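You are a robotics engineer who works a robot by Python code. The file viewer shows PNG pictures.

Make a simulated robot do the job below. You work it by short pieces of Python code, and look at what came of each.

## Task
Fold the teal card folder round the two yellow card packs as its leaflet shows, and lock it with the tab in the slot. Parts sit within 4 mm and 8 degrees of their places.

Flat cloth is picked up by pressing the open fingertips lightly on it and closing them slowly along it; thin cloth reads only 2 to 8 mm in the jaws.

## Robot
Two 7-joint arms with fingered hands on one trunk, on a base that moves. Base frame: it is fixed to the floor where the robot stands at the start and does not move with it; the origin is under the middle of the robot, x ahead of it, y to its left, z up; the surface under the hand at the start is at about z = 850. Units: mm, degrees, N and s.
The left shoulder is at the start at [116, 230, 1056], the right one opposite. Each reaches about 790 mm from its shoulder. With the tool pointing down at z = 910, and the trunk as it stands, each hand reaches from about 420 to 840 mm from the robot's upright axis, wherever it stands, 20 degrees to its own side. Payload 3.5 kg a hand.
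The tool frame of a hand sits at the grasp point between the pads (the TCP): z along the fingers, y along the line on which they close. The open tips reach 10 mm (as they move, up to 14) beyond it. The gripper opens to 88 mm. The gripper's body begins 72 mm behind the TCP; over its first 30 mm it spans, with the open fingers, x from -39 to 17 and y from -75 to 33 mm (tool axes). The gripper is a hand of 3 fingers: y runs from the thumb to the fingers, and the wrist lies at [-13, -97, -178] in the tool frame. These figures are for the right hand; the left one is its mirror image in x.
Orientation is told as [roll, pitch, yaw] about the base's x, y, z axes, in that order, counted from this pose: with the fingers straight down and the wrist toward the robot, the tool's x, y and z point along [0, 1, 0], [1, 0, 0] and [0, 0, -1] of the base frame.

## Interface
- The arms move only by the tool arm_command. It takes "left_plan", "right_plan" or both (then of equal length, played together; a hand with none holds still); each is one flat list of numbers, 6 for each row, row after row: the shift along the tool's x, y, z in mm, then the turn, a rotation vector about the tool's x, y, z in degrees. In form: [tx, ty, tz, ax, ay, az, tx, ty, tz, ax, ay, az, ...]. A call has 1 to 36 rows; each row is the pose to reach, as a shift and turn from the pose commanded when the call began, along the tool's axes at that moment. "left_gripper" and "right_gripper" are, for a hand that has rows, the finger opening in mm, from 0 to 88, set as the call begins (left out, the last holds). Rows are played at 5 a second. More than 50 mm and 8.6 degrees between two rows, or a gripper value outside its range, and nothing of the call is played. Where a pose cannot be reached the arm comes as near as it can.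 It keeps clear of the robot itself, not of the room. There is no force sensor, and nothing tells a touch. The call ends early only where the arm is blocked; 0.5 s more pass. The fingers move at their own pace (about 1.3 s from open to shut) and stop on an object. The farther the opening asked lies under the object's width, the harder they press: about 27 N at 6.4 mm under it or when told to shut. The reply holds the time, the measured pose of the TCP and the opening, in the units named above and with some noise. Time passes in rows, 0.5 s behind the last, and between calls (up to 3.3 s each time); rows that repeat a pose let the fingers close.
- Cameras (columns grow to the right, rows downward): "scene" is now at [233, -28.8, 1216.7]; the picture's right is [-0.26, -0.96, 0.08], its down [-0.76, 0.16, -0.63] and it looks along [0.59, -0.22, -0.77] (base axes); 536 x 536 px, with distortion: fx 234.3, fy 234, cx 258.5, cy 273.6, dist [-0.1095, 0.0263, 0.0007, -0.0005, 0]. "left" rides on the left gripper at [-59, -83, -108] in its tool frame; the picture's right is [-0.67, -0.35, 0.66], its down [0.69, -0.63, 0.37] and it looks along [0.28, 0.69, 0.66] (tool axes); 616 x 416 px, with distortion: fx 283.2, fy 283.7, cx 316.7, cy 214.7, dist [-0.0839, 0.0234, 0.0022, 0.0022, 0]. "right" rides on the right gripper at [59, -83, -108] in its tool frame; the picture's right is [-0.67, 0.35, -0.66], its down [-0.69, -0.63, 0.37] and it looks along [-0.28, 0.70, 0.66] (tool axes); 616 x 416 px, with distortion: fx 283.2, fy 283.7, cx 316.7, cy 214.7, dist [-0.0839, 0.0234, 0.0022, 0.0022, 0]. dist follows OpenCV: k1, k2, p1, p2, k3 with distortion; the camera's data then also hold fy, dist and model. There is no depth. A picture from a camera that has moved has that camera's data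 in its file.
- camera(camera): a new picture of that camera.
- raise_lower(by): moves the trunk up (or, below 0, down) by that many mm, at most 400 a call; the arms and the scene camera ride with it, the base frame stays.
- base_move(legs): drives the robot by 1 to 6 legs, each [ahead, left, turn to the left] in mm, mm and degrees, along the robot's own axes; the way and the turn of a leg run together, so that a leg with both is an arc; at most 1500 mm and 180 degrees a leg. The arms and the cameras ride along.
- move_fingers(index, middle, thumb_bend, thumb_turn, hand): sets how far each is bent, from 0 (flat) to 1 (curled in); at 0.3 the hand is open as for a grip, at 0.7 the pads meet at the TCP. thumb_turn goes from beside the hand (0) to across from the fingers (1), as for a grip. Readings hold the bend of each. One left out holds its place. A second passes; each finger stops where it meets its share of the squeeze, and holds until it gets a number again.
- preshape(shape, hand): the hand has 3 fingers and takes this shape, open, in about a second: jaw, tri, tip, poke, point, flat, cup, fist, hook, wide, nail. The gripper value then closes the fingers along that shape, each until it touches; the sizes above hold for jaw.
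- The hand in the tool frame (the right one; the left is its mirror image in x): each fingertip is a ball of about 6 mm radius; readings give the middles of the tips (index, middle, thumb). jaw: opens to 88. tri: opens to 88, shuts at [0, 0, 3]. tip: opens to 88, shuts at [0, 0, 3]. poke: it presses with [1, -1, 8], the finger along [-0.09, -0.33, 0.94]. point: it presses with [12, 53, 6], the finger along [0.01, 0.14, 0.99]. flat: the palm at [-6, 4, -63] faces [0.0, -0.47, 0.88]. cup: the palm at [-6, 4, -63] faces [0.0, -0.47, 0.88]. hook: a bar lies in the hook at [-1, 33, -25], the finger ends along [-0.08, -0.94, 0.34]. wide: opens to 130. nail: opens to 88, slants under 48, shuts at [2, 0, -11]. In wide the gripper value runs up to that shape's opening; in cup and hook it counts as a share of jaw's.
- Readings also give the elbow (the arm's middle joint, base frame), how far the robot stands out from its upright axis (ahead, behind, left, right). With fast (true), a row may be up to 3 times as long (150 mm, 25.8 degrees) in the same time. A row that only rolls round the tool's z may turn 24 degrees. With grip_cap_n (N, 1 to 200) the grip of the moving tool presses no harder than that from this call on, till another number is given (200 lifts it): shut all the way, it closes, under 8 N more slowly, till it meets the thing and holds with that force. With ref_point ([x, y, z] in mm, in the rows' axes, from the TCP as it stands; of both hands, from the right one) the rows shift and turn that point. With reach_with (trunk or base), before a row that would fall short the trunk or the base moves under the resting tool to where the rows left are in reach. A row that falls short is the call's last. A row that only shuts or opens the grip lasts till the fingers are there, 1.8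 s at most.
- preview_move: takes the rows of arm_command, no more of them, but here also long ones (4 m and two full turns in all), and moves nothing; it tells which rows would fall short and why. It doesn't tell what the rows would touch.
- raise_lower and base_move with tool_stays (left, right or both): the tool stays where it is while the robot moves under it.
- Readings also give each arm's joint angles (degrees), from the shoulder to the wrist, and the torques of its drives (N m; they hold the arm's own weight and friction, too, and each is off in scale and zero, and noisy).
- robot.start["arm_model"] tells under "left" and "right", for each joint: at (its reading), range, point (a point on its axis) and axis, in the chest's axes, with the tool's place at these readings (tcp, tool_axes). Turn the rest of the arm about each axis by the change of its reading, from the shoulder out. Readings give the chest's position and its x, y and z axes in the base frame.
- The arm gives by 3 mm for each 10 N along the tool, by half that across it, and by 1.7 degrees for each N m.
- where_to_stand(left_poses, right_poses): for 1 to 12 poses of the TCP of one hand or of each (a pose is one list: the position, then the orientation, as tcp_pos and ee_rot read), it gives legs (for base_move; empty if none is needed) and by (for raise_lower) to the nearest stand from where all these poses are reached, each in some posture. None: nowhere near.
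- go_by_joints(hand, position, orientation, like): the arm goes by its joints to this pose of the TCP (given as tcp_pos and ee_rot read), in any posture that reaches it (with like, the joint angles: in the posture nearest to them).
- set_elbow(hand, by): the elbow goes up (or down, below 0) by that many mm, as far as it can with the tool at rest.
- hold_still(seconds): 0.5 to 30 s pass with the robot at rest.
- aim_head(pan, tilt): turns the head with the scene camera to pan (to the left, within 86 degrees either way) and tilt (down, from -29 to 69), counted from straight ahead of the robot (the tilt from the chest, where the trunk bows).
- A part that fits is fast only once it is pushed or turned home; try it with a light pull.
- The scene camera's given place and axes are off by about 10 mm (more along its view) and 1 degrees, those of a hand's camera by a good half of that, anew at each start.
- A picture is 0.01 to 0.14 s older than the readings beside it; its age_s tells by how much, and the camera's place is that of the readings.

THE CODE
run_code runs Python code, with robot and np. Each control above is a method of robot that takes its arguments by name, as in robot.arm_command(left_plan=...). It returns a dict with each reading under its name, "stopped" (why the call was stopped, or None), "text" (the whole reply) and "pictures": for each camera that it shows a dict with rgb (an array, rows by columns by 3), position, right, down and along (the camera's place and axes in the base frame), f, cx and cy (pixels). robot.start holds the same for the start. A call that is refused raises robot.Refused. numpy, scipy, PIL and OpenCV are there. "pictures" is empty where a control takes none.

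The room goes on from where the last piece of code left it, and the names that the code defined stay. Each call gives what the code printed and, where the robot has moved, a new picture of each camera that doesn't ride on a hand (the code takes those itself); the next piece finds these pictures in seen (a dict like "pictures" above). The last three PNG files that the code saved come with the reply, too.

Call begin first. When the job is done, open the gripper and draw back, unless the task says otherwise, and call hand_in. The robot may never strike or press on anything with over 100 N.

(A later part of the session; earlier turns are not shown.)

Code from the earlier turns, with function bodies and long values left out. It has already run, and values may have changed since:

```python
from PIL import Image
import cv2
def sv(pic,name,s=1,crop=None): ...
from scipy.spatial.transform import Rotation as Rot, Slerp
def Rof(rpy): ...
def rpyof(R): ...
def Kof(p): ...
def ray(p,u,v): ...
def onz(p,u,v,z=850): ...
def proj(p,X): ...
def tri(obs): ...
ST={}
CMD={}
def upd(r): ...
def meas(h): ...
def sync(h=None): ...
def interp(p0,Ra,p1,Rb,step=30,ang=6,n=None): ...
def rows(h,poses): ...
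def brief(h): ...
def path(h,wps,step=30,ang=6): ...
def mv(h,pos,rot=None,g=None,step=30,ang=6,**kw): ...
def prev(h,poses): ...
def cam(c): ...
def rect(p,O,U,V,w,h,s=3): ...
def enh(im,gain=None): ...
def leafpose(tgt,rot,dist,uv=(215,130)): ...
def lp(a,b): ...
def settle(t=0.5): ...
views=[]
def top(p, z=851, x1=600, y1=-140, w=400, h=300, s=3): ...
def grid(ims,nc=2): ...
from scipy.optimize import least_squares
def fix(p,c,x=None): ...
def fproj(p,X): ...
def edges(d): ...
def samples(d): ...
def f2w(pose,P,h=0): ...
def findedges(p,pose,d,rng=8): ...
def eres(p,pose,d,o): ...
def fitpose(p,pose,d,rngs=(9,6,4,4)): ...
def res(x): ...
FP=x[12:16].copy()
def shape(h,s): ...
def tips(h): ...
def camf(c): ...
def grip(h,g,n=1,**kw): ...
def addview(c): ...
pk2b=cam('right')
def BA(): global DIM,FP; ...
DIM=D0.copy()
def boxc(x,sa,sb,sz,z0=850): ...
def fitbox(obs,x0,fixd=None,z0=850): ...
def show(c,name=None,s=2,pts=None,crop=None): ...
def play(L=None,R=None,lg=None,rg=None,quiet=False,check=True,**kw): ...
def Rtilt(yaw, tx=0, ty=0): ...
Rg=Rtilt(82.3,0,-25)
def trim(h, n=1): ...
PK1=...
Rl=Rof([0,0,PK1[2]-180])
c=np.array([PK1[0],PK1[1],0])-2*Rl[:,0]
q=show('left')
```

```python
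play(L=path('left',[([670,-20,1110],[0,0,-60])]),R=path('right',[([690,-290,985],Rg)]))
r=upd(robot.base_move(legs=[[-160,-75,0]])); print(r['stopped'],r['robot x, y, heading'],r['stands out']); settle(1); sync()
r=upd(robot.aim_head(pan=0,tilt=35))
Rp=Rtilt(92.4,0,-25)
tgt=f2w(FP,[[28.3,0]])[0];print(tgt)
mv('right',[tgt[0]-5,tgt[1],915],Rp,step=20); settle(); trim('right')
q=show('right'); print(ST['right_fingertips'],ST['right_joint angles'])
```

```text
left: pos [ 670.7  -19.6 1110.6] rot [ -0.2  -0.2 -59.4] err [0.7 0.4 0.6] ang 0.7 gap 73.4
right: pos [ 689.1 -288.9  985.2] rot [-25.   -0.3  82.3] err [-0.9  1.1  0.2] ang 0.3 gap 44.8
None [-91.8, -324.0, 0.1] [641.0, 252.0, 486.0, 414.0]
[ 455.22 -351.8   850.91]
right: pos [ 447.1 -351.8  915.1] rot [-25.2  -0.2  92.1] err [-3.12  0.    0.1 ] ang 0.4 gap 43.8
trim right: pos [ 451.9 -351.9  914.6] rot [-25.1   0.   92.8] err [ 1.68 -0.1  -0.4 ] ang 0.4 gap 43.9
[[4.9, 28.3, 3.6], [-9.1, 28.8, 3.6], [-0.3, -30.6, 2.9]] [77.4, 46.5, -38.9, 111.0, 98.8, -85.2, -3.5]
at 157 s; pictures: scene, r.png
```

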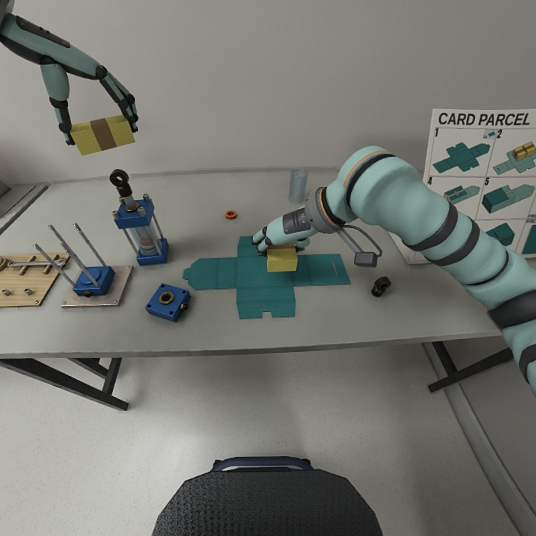

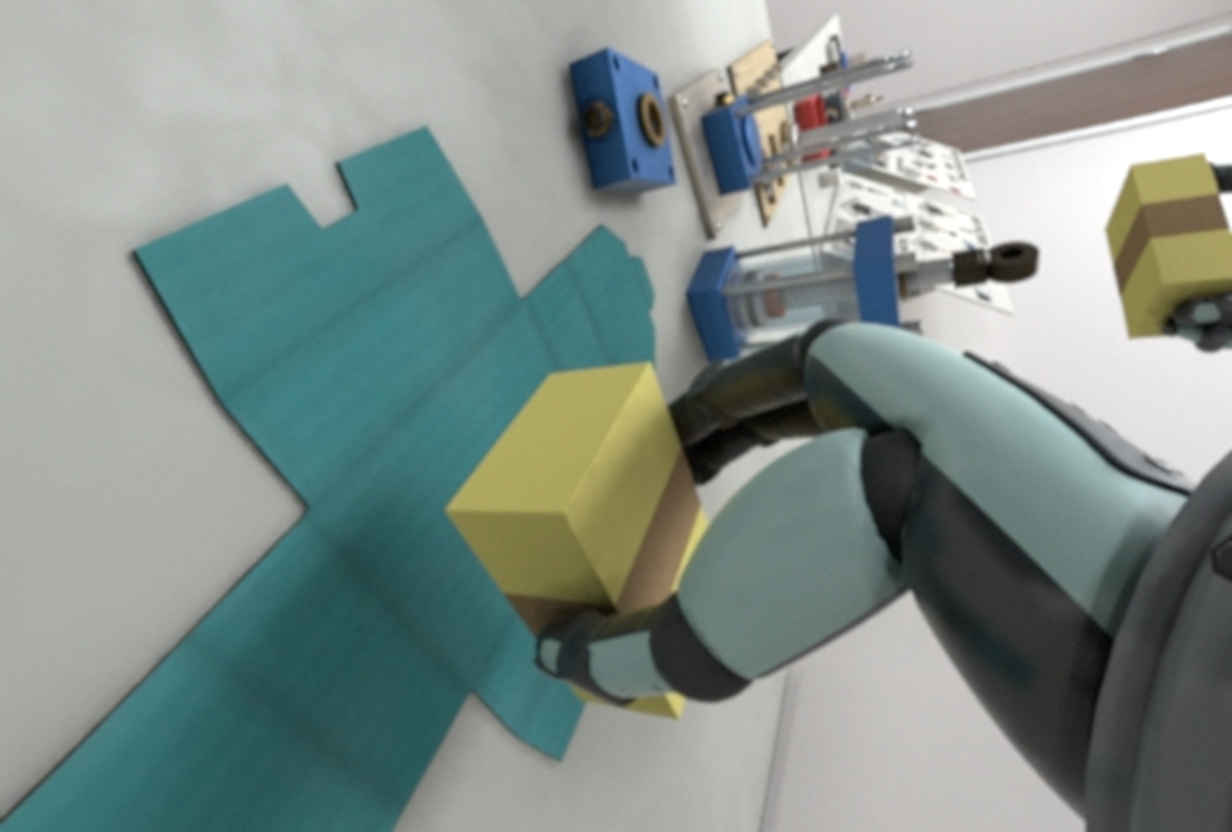

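```python
def box6(x,dm,c):
    return x[:3]+Rot.from_rotvec(np.radians(x[3:6])).as_matrix()@(np.array([c[0],c[1],2*c[2]-1])*dm/2)
def fitbox6(obs,x0,dm,w=(3,3,3)):
    def res(x):
        o=[(fproj(p,box6(x,x[6:9],c))[0]-(np.array(uv)+.5)/s+.5) for p,s,pts in obs for c,uv in pts]
        o.append((x[6:9]-dm)*w)
        return np.concatenate(o)
    s=least_squares(res,np.r_[x0,dm]);print(s.x,np.std(s.fun));return s.x
pts=[((-1,1,1),(650,362)),((-1,1,0),(553,373)),((-1,-1,0),(446,510)),((-1,-1,1),(566,512)),((1,-1,1),(681,718))]
xb=fitbox6([(q,2,pts)],[452,-352,912,0,0,2],np.array([76.5,50,28]),w=(0.01,3,0.01))
pose,o,sd=fitpose(q,FP,DIM,(5,3,3));print(pose,len(o),sd)
print(meas('right')[0],tips('right'))
```

```text
[ 449.54 -354.62  915.26   -0.82    0.06    2.33   74.01   50.     29.01] 0.29235307120989096
[ 454.43 -324.31    2.5   850.91] 54 0.4470027361793036
[ 451.9 -351.9  914.6] [[ 447.61 -323.78  909.26]
 [ 460.25 -322.66  915.2 ]
 [ 454.89 -382.39  912.1 ]]
at 157 s; pictures: none, as the robot has not moved
```

```python
FP[:3]=pose[:3]
tgt=f2w(FP,[[28.3,0]])[0]
mv('right',[tgt[0]-0.5,tgt[1],878],Rp,step=10); settle(); print(brief('right'))
mv('right',[tgt[0]-0.5,tgt[1],867],Rp,step=3); settle(); print(brief('right'))
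PKD=np.array([76,51.3,30])
def packpts(u,v=0,dth=0): 
    c=f2w(FP,[[u,v]])[0]; return [boxc([c[0],c[1],FP[2]+dth,*PKD],a,b,z,851) for a in(-1,1) for b in(-1,1) for z in(0,1)]
q=show('right',pts=packpts(28.3)+list(f2w(FP,[[55.5,42],[55.5,-42],[-55.5,-42]])))
```

```text
right: pos [ 457.1 -353.6  876.2] rot [-24.9   0.4  92.6] err [ 1.93 -1.02 -1.8 ] ang 0.5 gap 43.9
right: pos [ 457.  -353.4  876.4] rot [-24.9   0.4  92.6] err [ 1.83 -0.82 -1.6 ] ang 0.5 gap 43.9
right: pos [ 456.5 -352.3  866.9] rot [-24.9   0.1  92.6] err [ 1.33  0.28 -0.1 ] ang 0.2 gap 43.9
right: pos [ 456.6 -352.3  866.8] rot [-24.9   0.   92.6] err [ 1.43  0.28 -0.2 ] ang 0.2 gap 43.9
at 160 s; pictures: scene, r.png
```

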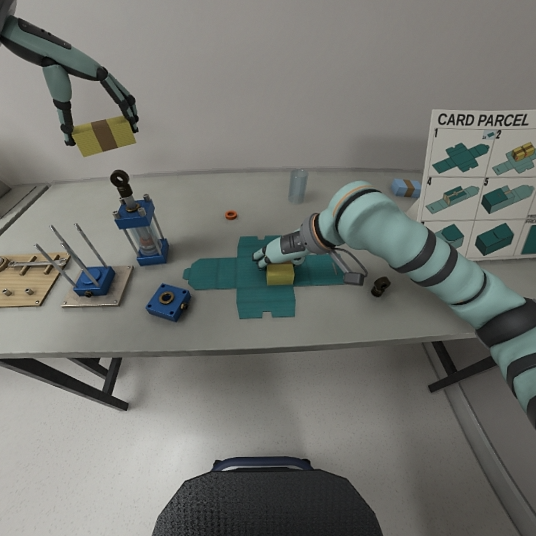

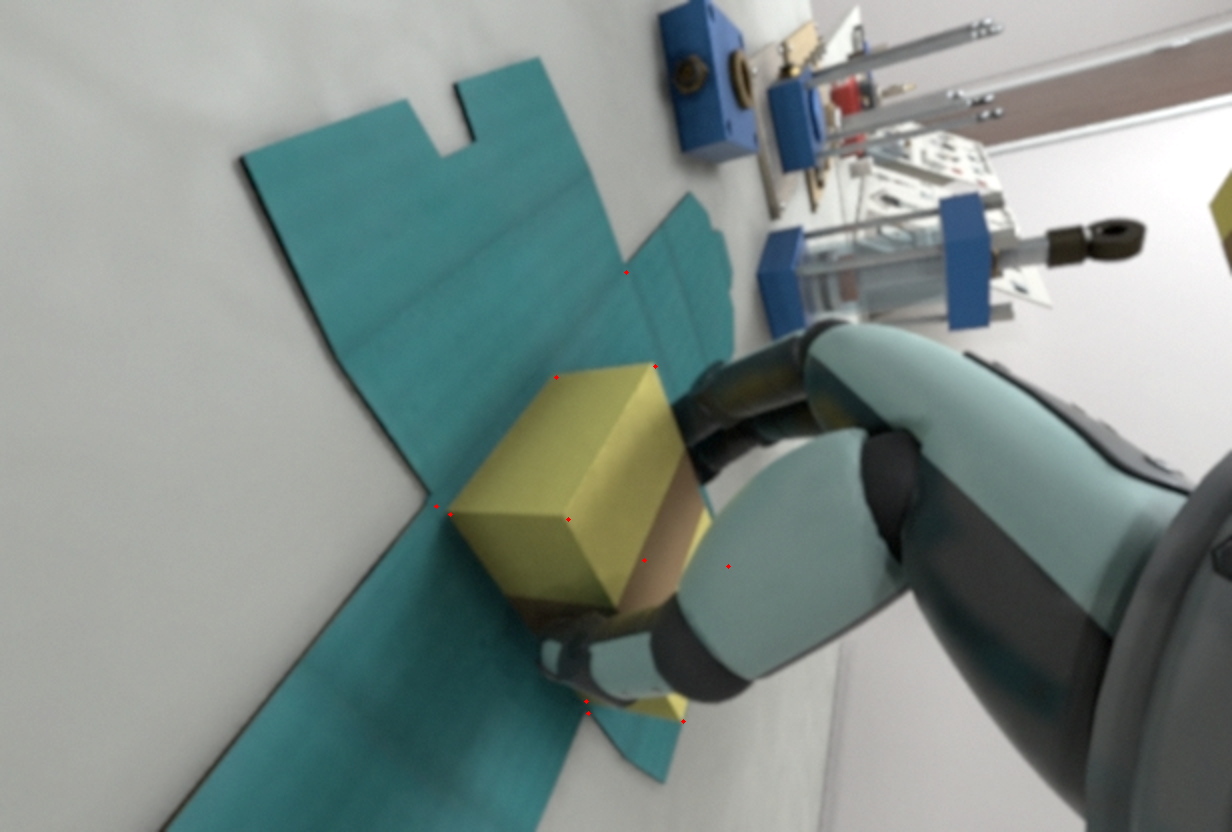

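```python
def w2f(X,pose=None):
    pose=FP if pose is None else pose
    th=np.radians(pose[2]);D=np.atleast_2d(X)-[pose[0],pose[1],pose[3]]
    return np.stack([D@[np.sin(th),-np.cos(th),0],D@[np.cos(th),np.sin(th),0],D[:,2]],1)
pose,o,sd=fitpose(q,FP,DIM,(5,3,3));print(pose,len(o),sd)
for u,v in [(430,494),(242,156),(540,58),(626,263),(588,711),(665,783),(449,513),(554,375)]:
    print((u,v),w2f(onz(q,(u+.5)/2-.5,(v+.5)/2-.5,851))[0])
xb=fitbox([(q,2,[((-1,1,1),(651,362)),((-1,1,0),(554,375)),((-1,-1,0),(449,513)),((-1,-1,1),(565,516)),((1,-1,1),(683,722))])],[455,-352,2.5,76,51,30],z0=851)
print(w2f([xb[0],xb[1],851],pose))
```

```text
[ 452.12 -324.75    2.7   850.91] 46 0.5080851931423972
(430, 494) [ 55.04 -45.02   0.09]
(242, 156) [  48.69 -110.88    0.09]
(540, 58) [ -51.07 -110.41    0.09]
(626, 263) [-57.73 -44.49   0.09]
(588, 711) [55.28 41.24  0.09]
(665, 783) [ 48.01 108.27   0.09]
(449, 513) [ 53.98 -38.47   0.09]
(554, 375) [  3.1  -38.97   0.09]
[ 456.   -352.35    3.     78.34   51.     29.5 ] 0.33056877613977376
[[27.76  2.57  0.09]]
at 160 s; pictures: none, as the robot has not moved
```

```python
p0=CMD['right'][0].copy()
play(R=path('right',[(p0+[0,0,4],Rp),(p0+[-2.4,0.3,4],Rp),(p0+[-2.4,0.3,4],Rp),(p0+[-2.4,0.3,-0.3],Rp)],step=2)); settle(); print(brief('right'))
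grip('right',66,5)
q=show('right',name='r0.png')
mv('right',CMD['right'][0]+[-8,0,50],Rp,step=10)
q2=show('right',name='r1.png')
```

```text
right: pos [ 455.5 -353.5  866.9] rot [-25.1   0.   92.8] err [ 2.73 -1.22  0.2 ] ang 0.4 gap 43.9
right: pos [ 455.6 -353.5  866.9] rot [-25.    0.   92.6] err [ 2.83 -1.22  0.2 ] ang 0.2 gap 43.9
right gap 65.2 [[5.2, 37.8, 2.6], [-10.1, 38.6, 3.8], [0.4, -39.9, 1.9]] [0.41, 0.4, 0.41, 0.99]
right: pos [ 449.1 -353.1  918.1] rot [-24.9   0.2  92.6] err [ 4.33 -0.82  1.4 ] ang 0.3 gap 65.2
at 166 s; pictures: scene, r0.png, r1.png
```

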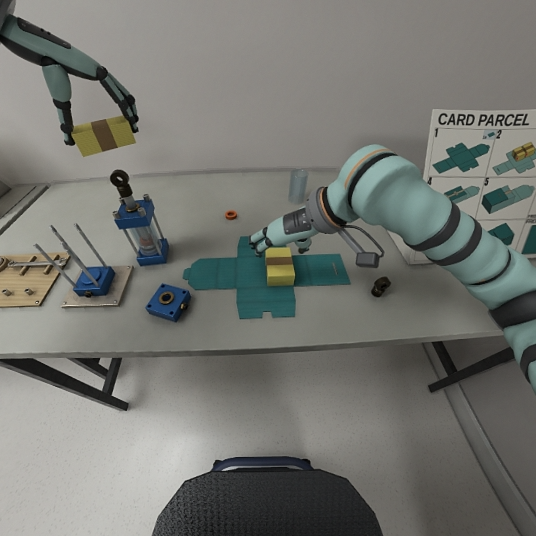

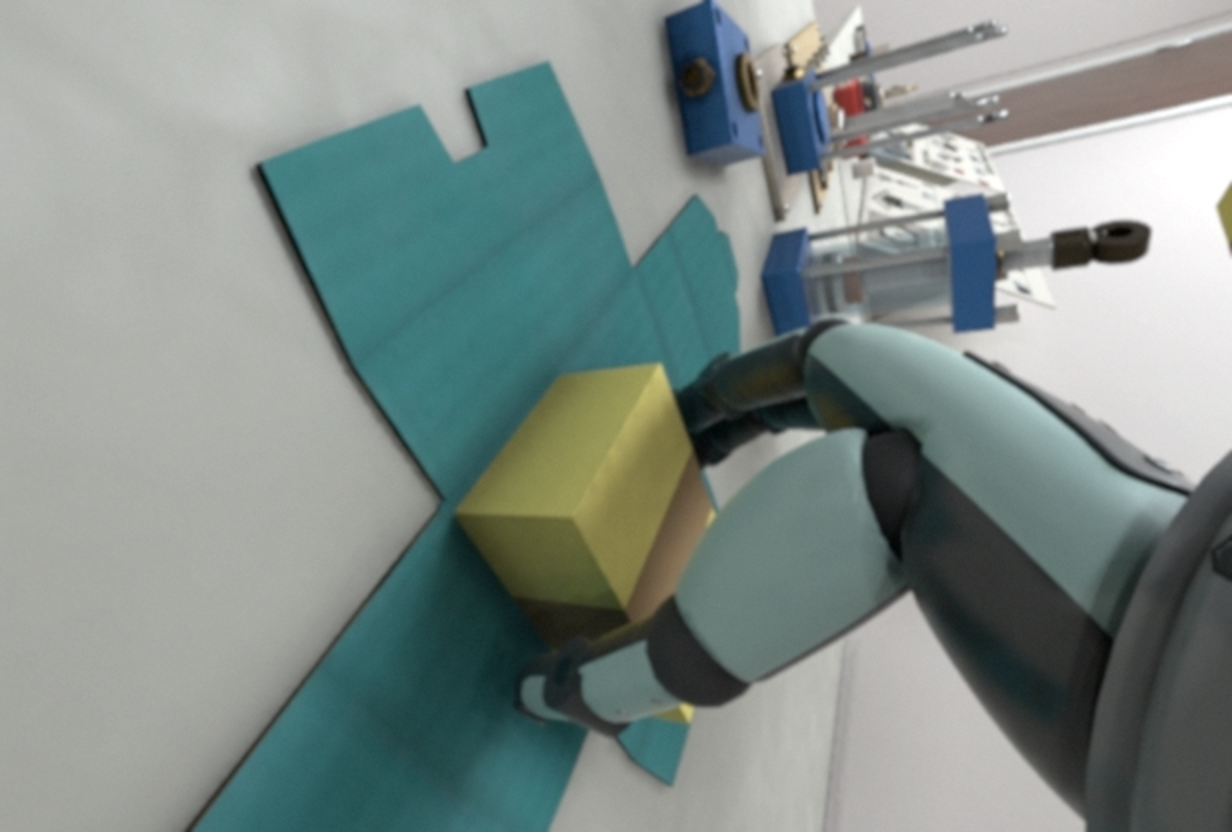

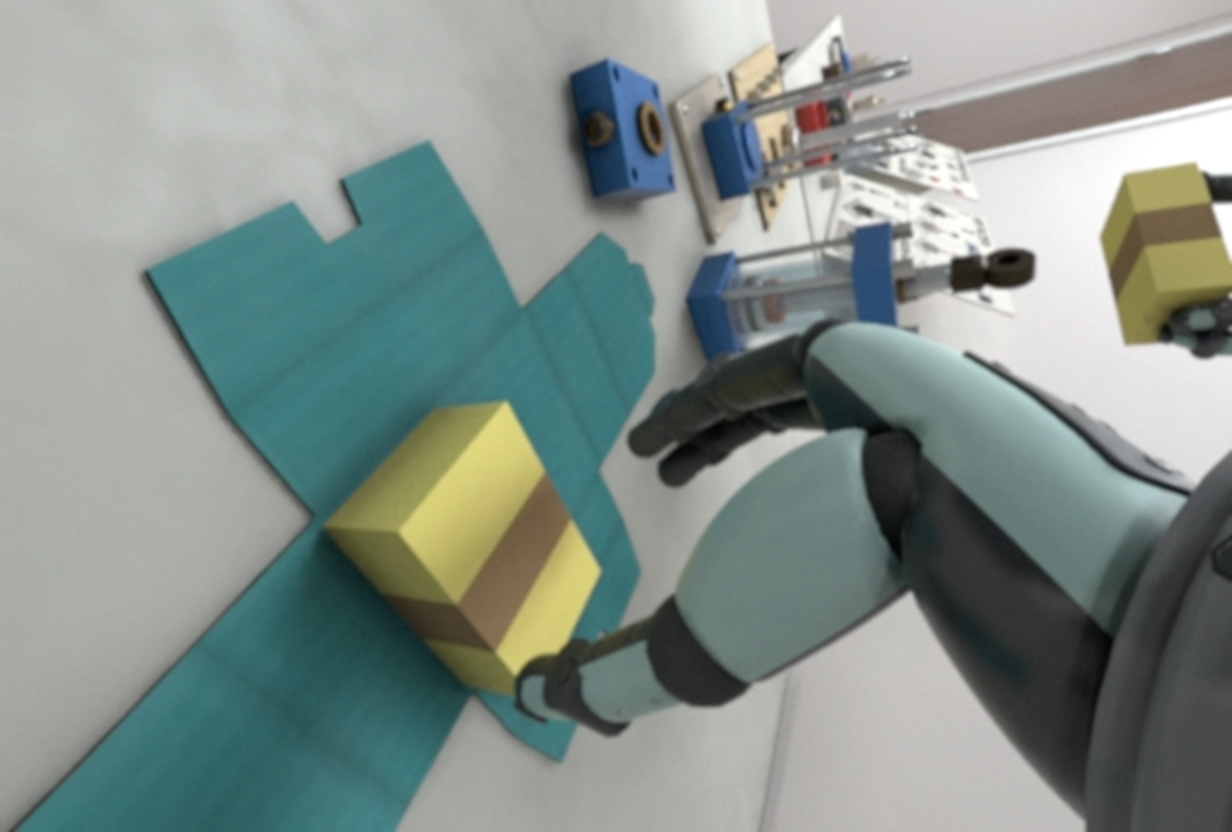

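```python
play(R=path('right',[([450,-380,980],Rtilt(60,0,-12)),([470,-400,980],[0,22,5])])); settle(); trim('right'); settle()
q=camf('right'); pose,o,sd=fitpose(q,FP,DIM,(5,3,3));print(pose,len(o),sd)
def ftop(q,h=0,u0=-180,u1=180,v0=-120,v1=120,s=3,pose=None,gridl=True):
    pose=FP if pose is None else pose
    th=np.radians(pose[2]);U=[np.sin(th),-np.cos(th),0];V=np.array([np.cos(th),np.sin(th),0])
    im=enh(rect(q,f2w(pose,[[u0,v1]],h)[0],U,-V,u1-u0,v1-v0,s))
    if gridl:
        for u in range(int(np.ceil(u0/10))*10,int(u1),10):
            for v in range(int(np.ceil(v0/10))*10,int(v1),10):
                cv2.circle(im,(int((u-u0)*s),int((v1-v)*s)),2 if (u%50==0 and v%50==0) else 1,(255,0,0) if (u==0 or v==0) else (0,0,0),-1)
    return im
Image.fromarray(grid([ftop(q,0,-70,70,-60,60,5,pose),ftop(q,30,-70,70,-60,60,5,pose)])).save('g.png')
sv(enh(q['rgb']),'r.png',2)
```

```text
right: pos [ 471.1 -398.7  979.1] rot [-0.4 21.8  4.8] err [ 1.1  1.3 -0.9] ang 0.4 gap 65.2
trim right: pos [ 470.  -400.6  978.7] rot [ 0.1 22.3  5.2] err [ 0.  -0.6 -1.3] ang 0.4 gap 65.2
[ 453.97 -323.17    2.31  850.91] 140 0.1519942128792797
at 172 s; pictures: scene, g.png, r.png
```

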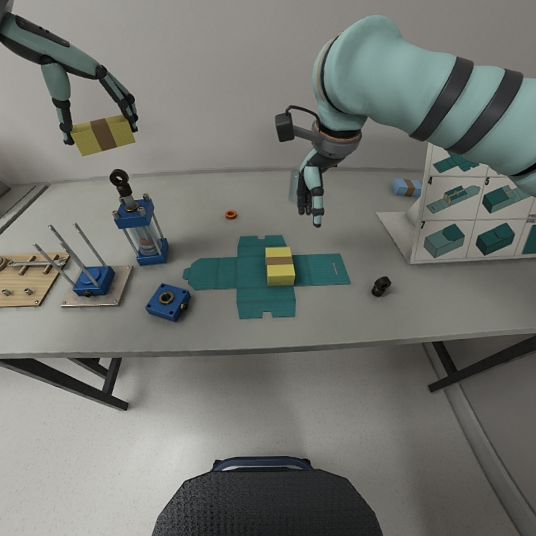

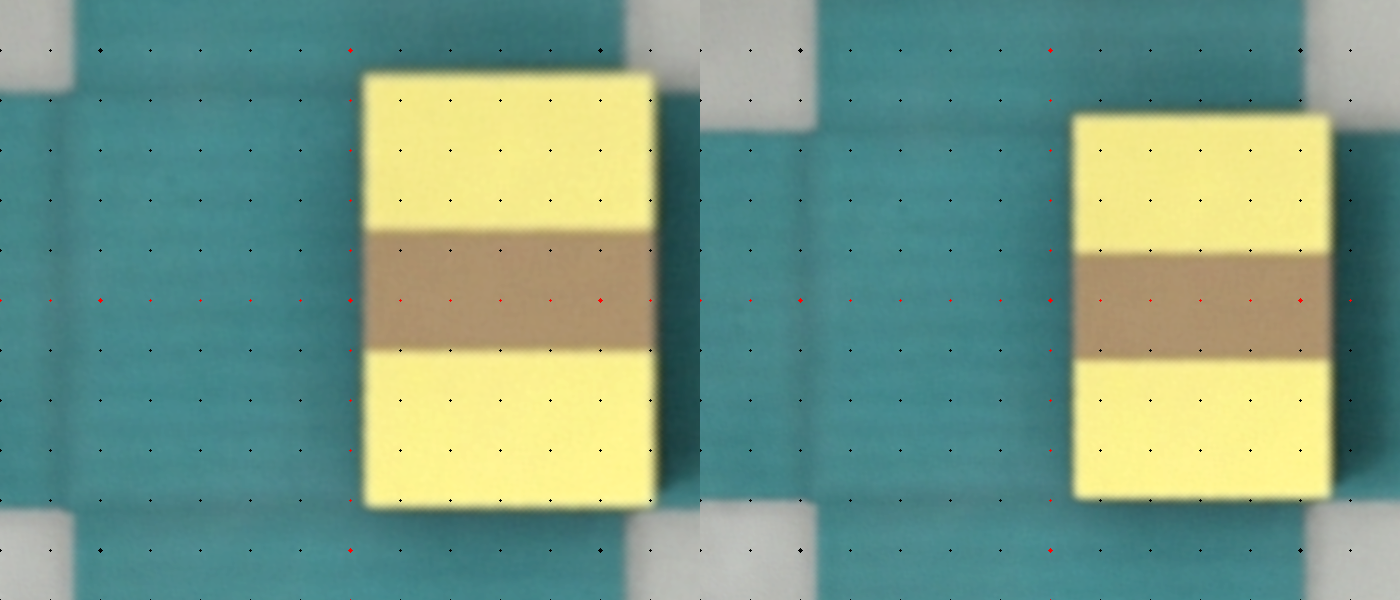

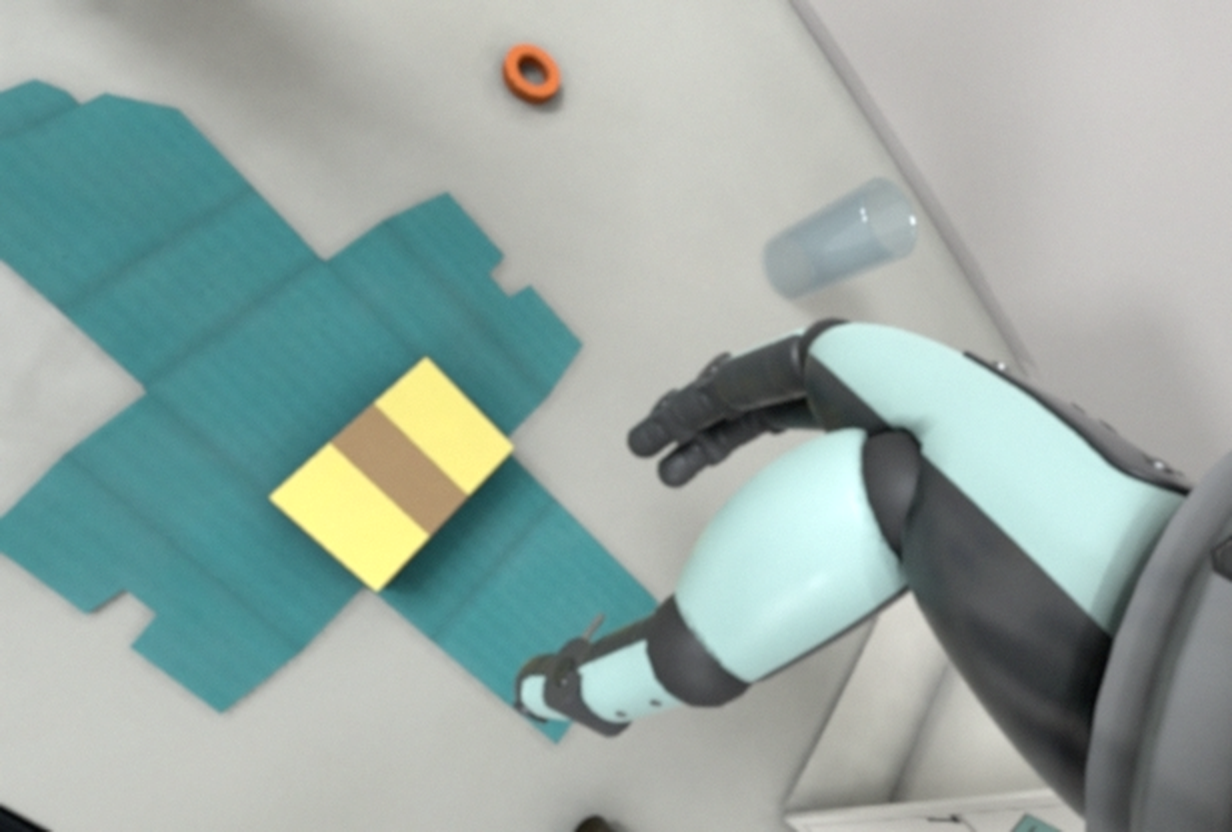

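```python
import matplotlib
matplotlib.use('Agg')
import matplotlib.pyplot as plt
FP[:3]=pose[:3]
fig,ax=plt.subplots(3,1,figsize=(16,11))
for k in [0,1,3,4,5,6,7,8,11,12]:
    c,p,m=views[k];p=fix(p,c);ps_,o,sd=fitpose(p,FP,DIM,(5,3,3))
    th=np.radians(ps_[2]);U=[np.sin(th),-np.cos(th),0];V=np.array([np.cos(th),np.sin(th),0])
    im=rect(p,f2w(ps_,[[-180,120]])[0],U,-V,360,240,4).astype(float)
    us=-180+np.arange(1440)/4;vs=120-np.arange(960)/4
    teal=(im[...,0]<0.6*im[...,1])&(im[...,1]>30)
    g=np.where(teal,im[...,1],np.nan)
    a=np.nanmedian(g[(abs(vs)<12)],0) if k in(4,5) else np.nanmedian(g[abs(vs)<36],0)
    b=np.nanmedian(g[:,abs(us)<45],1)
    from scipy.ndimage import median_filter
    ax[0].plot(us,a/median_filter(np.nan_to_num(a,nan=np.nanmean(a)),61),lw=.7);ax[1].plot(vs,b/median_filter(np.nan_to_num(b,nan=np.nanmean(b)),61),lw=.7)
    if k in(0,1,6,8): ax[2].plot(us,im[abs(vs)<12,:,0].mean(0))
for a_ in ax[:2]: a_.set_ylim(.85,1.05);a_.grid()
ax[0].set_xticks(range(-180,181,10));ax[1].set_xticks(range(-120,121,5));ax[2].set_xlim(135,180);ax[2].set_xticks(range(135,181,1));ax[2].grid()
plt.tight_layout();plt.savefig('g.png',dpi=90)
```

```text
Traceback (most recent call last):
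  File "code34", line 2, in <module>
    import matplotlib
ModuleNotFoundError: No module named 'matplotlib'
at 172 s; pictures: none, as the robot has not moved
```

```python
import warnings; warnings.filterwarnings('ignore')
from scipy.ndimage import gaussian_filter1d
FP[:3]=pose[:3]
for k in [0,1,3,4,5,6,7,8,10,11,12]:
    c,p,m=views[k];p=fix(p,c);ps_,o,sd=fitpose(p,FP,DIM,(5,3,3))
    th=np.radians(ps_[2]);U=[np.sin(th),-np.cos(th),0];V=np.array([np.cos(th),np.sin(th),0])
    im=rect(p,f2w(ps_,[[-180,120]])[0],U,-V,360,240,4).astype(float)
    us=-180+np.arange(1440)/4;vs=120-np.arange(960)/4
    teal=(im[...,0]<0.6*im[...,1])&(im[...,1]>30)
    g=np.where(teal,im[...,1],np.nan)
    a=gaussian_filter1d(np.nanmean(g[abs(vs)<34],0),2);a2=gaussian_filter1d(np.nanmean(g[abs(vs)<11],0),2);b=gaussian_filter1d(np.nanmean(g[:,abs(us)<45],1),2)
    def mn(x,y,c,w=5):
        m=abs(x-c)<w
        if np.isnan(y[m]).any(): return np.nan
        yy=y[m]-np.linspace(y[m][0],y[m][-1],m.sum());return x[m][np.argmin(yy)]
    s_=''
    if k in(0,1,6,8):
        r_=im[abs(vs)<12,:,0].mean(0);m=abs(us-150)<8;rr=r_[m];h=(rr.max()+rr.min())/2;s_=str(us[m][rr>h][[0,-1]])
        r_=im[:,abs(us-150)<1,0].mean(1);m=abs(vs)<28;rr=r_[m];h=(rr.max()+rr.min())/2;s_+=str(vs[m][rr>h][[0,-1]])
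    print(k,np.array([mn(us,a2,-153)]+[mn(us,a,c_) for c_ in(-95,-58,57,92)]),np.array([mn(vs,b,c_) for c_ in(-74,-41,41,74)]),s_)
```

```text
0 [   nan -96.   -58.    56.75  91.75] [-75.   -41.25  42.    74.5 ] [147.25 152.25][ 16.  -16.5]
1 [   nan -96.25 -58.25  57.    92.25] [-75.25 -41.75  42.    74.75] [148.  151.5][ 16.25 -16.  ]
3 [-153.75  -96.    -58.     57.25   92.5 ] [-75.25 -41.75  42.    74.75] 
4 [-153.5   -96.    -58.     57.25   92.25] [-75.   -41.5   41.75  74.5 ] 
5 [-153.5   -95.75  -57.75   57.75     nan] [-74.75 -41.5   42.    74.75] 
6 [   nan -96.25 -58.5   57.    92.  ] [-75.   -41.5   42.    74.75] [147.75 151.  ][ 15.25 -17.25]
7 [-153.75  -96.    -58.25   57.     92.25] [-75.   -41.5   41.75  74.5 ] 
8 [   nan -96.25 -58.25  57.    92.  ] [-75.   -41.75  42.    74.75] [148.  151.5][ 16.25 -17.5 ]
10 [   nan    nan -58.    57.25  92.25] [   nan -41.5   41.75  74.5 ] 
11 [-153.75  -96.    -58.     57.5    92.75] [-75.   -41.75  43.    74.75] 
12 [   nan    nan -58.    57.75  92.75] [   nan -42.    42.    74.75]
at 172 s; pictures: none, as the robot has not moved
```

```python
mv('right',[430,-560,1030],[0,0,0])
tgt=f2w(FP,[[-30,0]])[0];print(tgt,meas('left')[0])
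Rl=Rof([0,0,FP[2]])
play(L=path('left',[([480,-290,1080],[0,0,-10]),([tgt[0],tgt[1],905],Rl)],step=20)); settle(); trim('left'); settle()
q=show('left',pts=packpts(-30)); print(ST['left_fingertips'])
pose,o,sd=fitpose(q,FP,DIM,(5,3,3));print(pose,len(o),sd)
```

```text
right: pos [ 433.2 -563.1 1028. ] rot [0.1 0.4 0.4] err [ 3.2 -3.1 -2. ] ang 0.6 gap 65.2
[ 452.76 -293.2   850.91] [ 505.6  -87.2 1111.4]
left: pos [ 451.2 -294.5  906.4] rot [0.3 0.1 2.2] err [-1.56 -1.3   1.4 ] ang 0.3 gap 80.1
trim left: pos [ 452.2 -292.8  904.2] rot [-0.1  0.2  2.1] err [-0.56  0.4  -0.8 ] ang 0.3 gap 80.2
[[-5.6, 39.6, 4.5], [9.6, 38.9, 3.9], [1.0, -48.4, 2.0]]
[ 455.14 -323.01    2.78  850.91] 58 0.6600443187258337
at 180 s; pictures: scene, l.png
```

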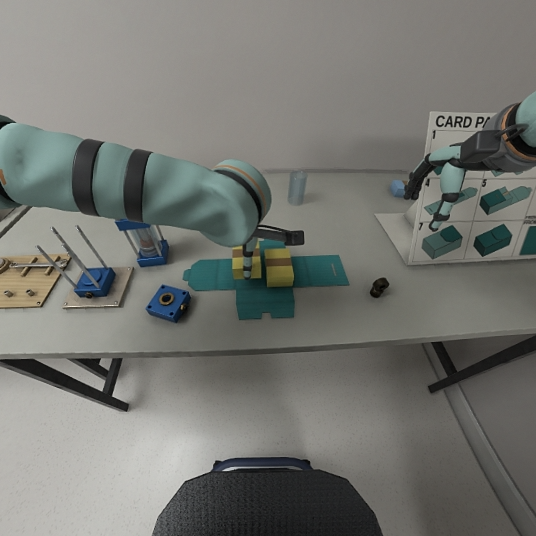

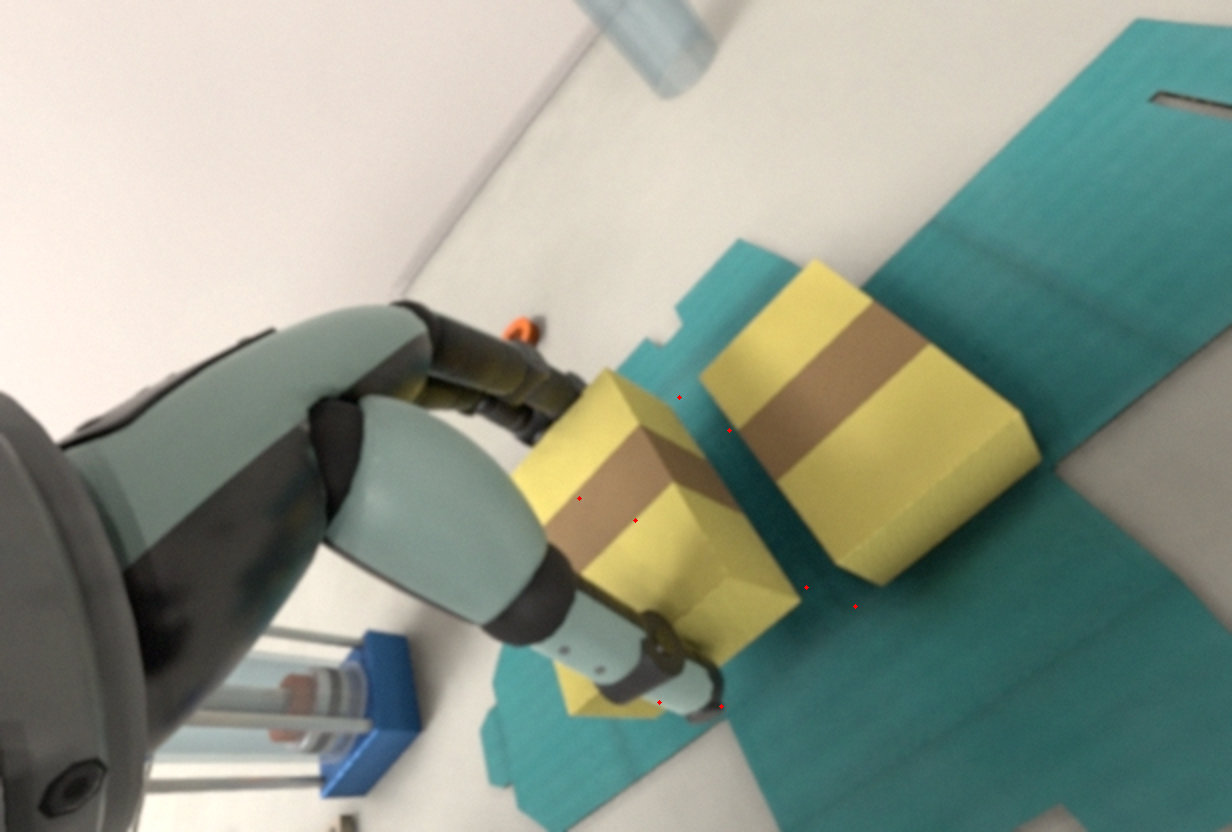

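```python
xa=fitbox([(q,2,[((1,-1,1),(815,259)),((1,1,1),(699,377)),((-1,1,1),(836,565)),((-1,-1,1),(1019,410)),((-1,-1,0),(1042,459)),((-1,1,0),(881,587))])],[455,-352,2.5,76,51,30],z0=851)
print(w2f([xa[0],xa[1],851]),w2f([xa[0],xa[1],851],pose))
xb=fitbox6([(q,2,[((1,-1,1),(608,368)),((1,-1,0),(673,409)),((-1,-1,0),(801,602)),((-1,-1,1),(727,577)),((-1,1,1),(569,715))])],[450,-293,902,0,0,2],xa[3:],w=(3,3,1))
print(w2f(xb[:3]),meas('left')[0])
```

```text
[ 455.2  -353.35    2.63   76.22   51.28   30.09] 0.41466250404866795
[[30.2   0.01  0.09]] [[30.31 -1.41  0.09]]
[ 449.86 -289.99  896.88   -1.1     0.87    3.14   76.24   51.23   30.3 ] 0.17006188153578788
[[-33.32  -2.77  45.96]] [ 452.3 -292.7  904.3]
at 180 s; pictures: none, as the robot has not moved
```

```python
pt=meas('left')[0]+[3.5,-2.8,0]; Rl=Rof([0.8,-0.6,1.6])
mv('left',[pt[0],pt[1],882],Rl,step=6); settle(); trim('left')
for z in [876,874,872,870.5]:
    mv('left',[pt[0],pt[1],z],Rl,step=3); print(ST['left_fingertips'],ST['left_joint torques'][:4])
settle()
q=show('left',pts=packpts(-30.3,-0.5))
```

```text
left: pos [ 455.1 -293.2  879.7] rot [ 0.5 -0.6  1.6] err [-0.7  2.3 -2.3] ang 0.3 gap 80.3
trim left: pos [ 455.9 -296.3  881.5] rot [ 1.1 -0.7  1.7] err [ 0.1 -0.8 -0.5] ang 0.3 gap 80.3
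left: pos [ 456.1 -296.8  875.5] rot [ 1.1 -0.7  1.6] err [ 0.3 -1.3 -0.5] ang 0.3 gap 81.0
[[-5.8, 40.3, 4.1], [8.5, 38.0, 3.6], [1.0, -48.4, 2.0]] [9.43, 4.22, 6.28, -1.57]
left: pos [ 456.4 -295.8  874.5] rot [ 1.1 -0.7  1.7] err [ 0.6 -0.3  0.5] ang 0.3 gap 81.0
[[-5.8, 40.3, 4.1], [8.5, 38.0, 3.6], [1.0, -48.4, 2.0]] [9.33, 3.59, 6.05, -1.85]
left: pos [ 457.3 -297.4  872.2] rot [ 1.1 -0.7  1.7] err [ 1.5 -1.9  0.2] ang 0.3 gap 81.0
[[-5.8, 40.3, 4.1], [8.5, 38.0, 3.6], [0.6, -48.4, 2.6]] [9.62, 3.84, 5.88, -1.96]
left: pos [ 457.1 -296.8  871. ] rot [ 1.1 -0.7  1.7] err [ 1.3 -1.3  0.5] ang 0.3 gap 81.0
[[-5.8, 40.3, 4.1], [8.5, 38.0, 3.6], [0.6, -48.4, 2.6]] [8.3, 3.16, 5.0, -1.42]
at 185 s; pictures: scene, l.png
```

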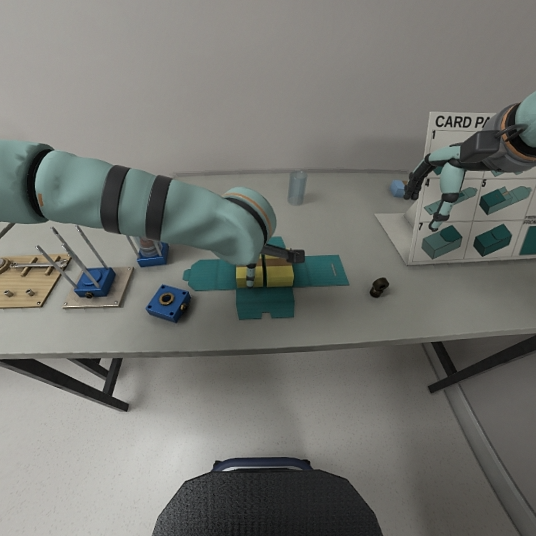

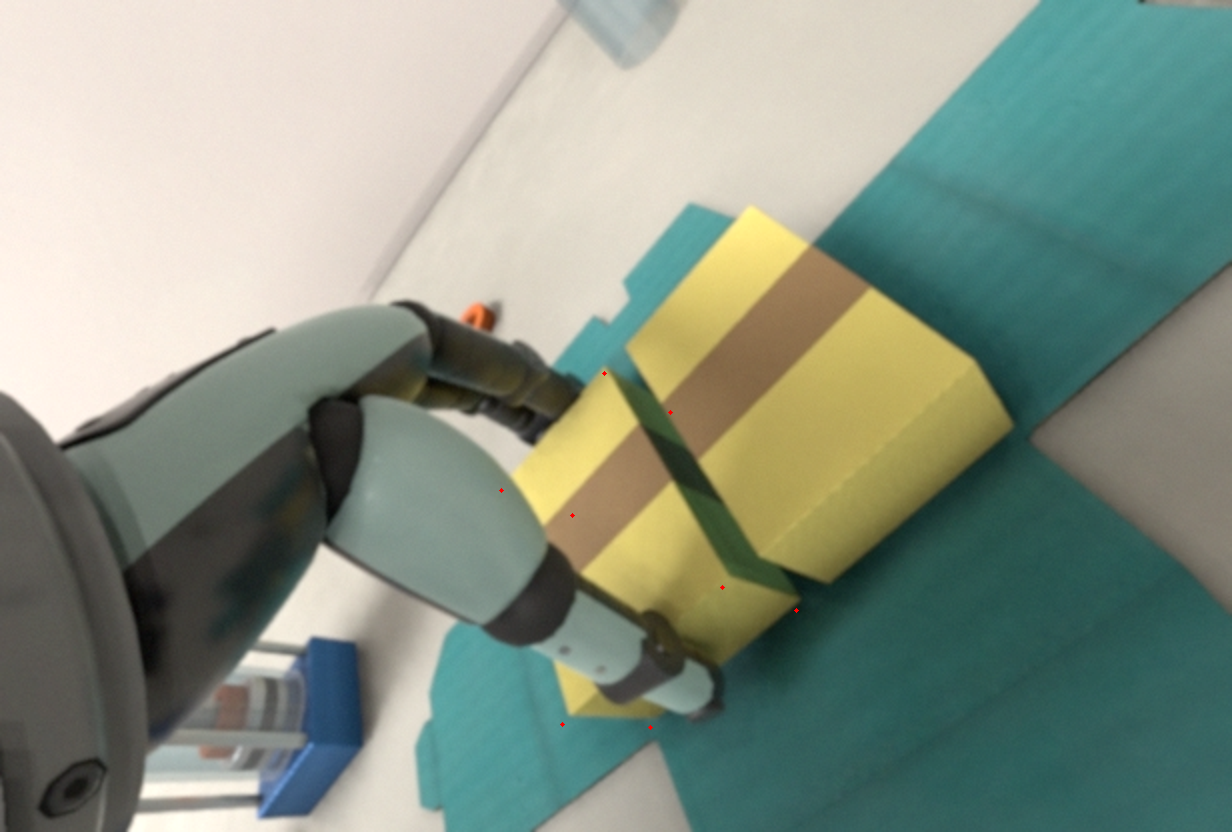

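```python
mv('left',[pt[0],pt[1],871.5],Rl,step=3)
grip('left',98,5)
mv('left',[pt[0],pt[1],930],Rl,step=10)
mv('left',[470,-270,985],[0,22,-5]); settle()
q=camf('left'); pose,o,sd=fitpose(q,FP,DIM,(5,3,3));print(pose,len(o),sd)
Image.fromarray(grid([ftop(q,0,-70,70,-60,60,5,pose),ftop(q,30,-70,70,-60,60,5,pose)])).save('g.png')
```

```text
left: pos [ 456.8 -295.1  871.9] rot [ 1.1 -0.6  1.7] err [1.  0.4 0.4] ang 0.3 gap 81.1
left gap 95.5 [[-5.1, 51.0, 0.9], [9.4, 54.1, 0.4], [-0.2, -55.2, -1.9]] [0.28, 0.27, 0.12, 0.98]
left: pos [ 457.5 -297.6  929.3] rot [ 1.1 -0.7  1.6] err [ 1.7 -2.1 -0.7] ang 0.3 gap 95.5
left: pos [ 470.6 -272.6  987.1] rot [ 0.  22.  -5.1] err [ 0.6 -2.6  2.1] ang 0.1 gap 95.5
[ 455.03 -323.34    2.39  850.91] 141 0.2882604759838733
at 191 s; pictures: scene, g.png
```

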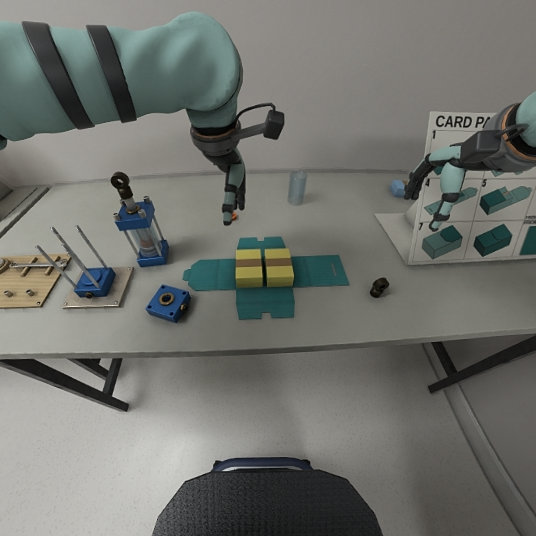

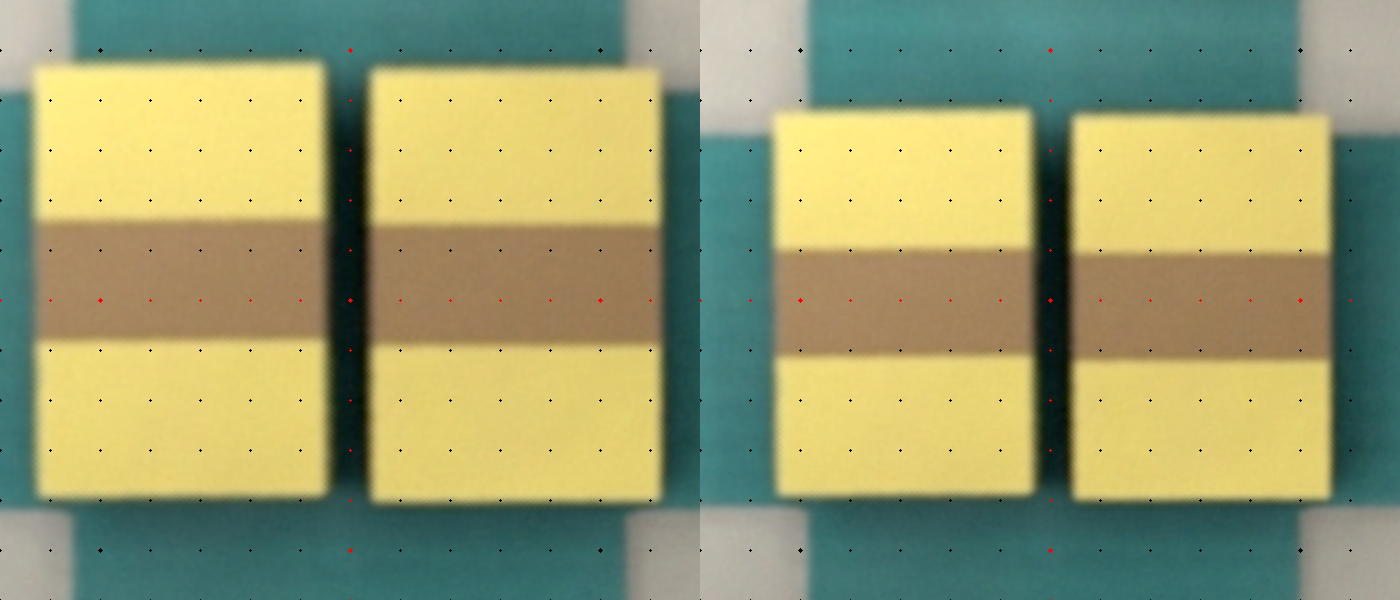

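```python
FP[:3]=[454.3,-323.2,2.35]
shape('right','nail'); grip('right',44,4)
r=upd(robot.move_fingers(index=0.93,hand='right')); print(ST['right_fingertips'],ST['right_bend'],ST['right_shape'])
shape('left','fist')
play(L=path('left',[([470,-230,1050],[0,-10,-10])]))
mv('right',[440,-480,1000],[0,0,50])
q=show('left'); print(q['position'],q['along'],q['right'],q['down'])
q=show('right',pts=tips('right'))
```

```text
right nail [[-0.2, 49.1, 2.7], [-7.5, -2.5, -37.1], [0.2, -50.1, 0.5]] [0.31, 0.92, 0.33, 0.97] 86.6
right gap 44.5 [[-0.5, 27.7, -10.8], [-8.1, -2.9, -39.9], [1.1, -28.8, -11.2]] [0.57, 0.93, 0.38, 1.0]
[[6.6, 10.0, -16.8], [-8.1, -2.9, -39.9], [1.1, -28.8, -11.2]] [0.76, 0.93, 0.38, 1.0] fingers
left fist [[-5.4, -5.6, -44.0], [7.8, -5.4, -44.7], [-18.4, 17.7, -17.4]] [0.97, 0.98, 0.88, 0.64] 0.0
left: pos [ 472.5 -231.9 1050.9] rot [  0.  -10.1  -9.8] err [ 2.5 -1.9  0.9] ang 0.2 gap 80.7
right: pos [ 441.4 -480.2  998.9] rot [ 0.3 -0.1 50. ] err [ 1.4 -0.2 -1.1] ang 0.3 gap 16.2
[ 352.62 -275.22 1140.01] [ 0.84  0.15 -0.52] [-0.33 -0.62 -0.71] [-0.43  0.77 -0.47]
at 201 s; pictures: scene, l.png, r.png
```

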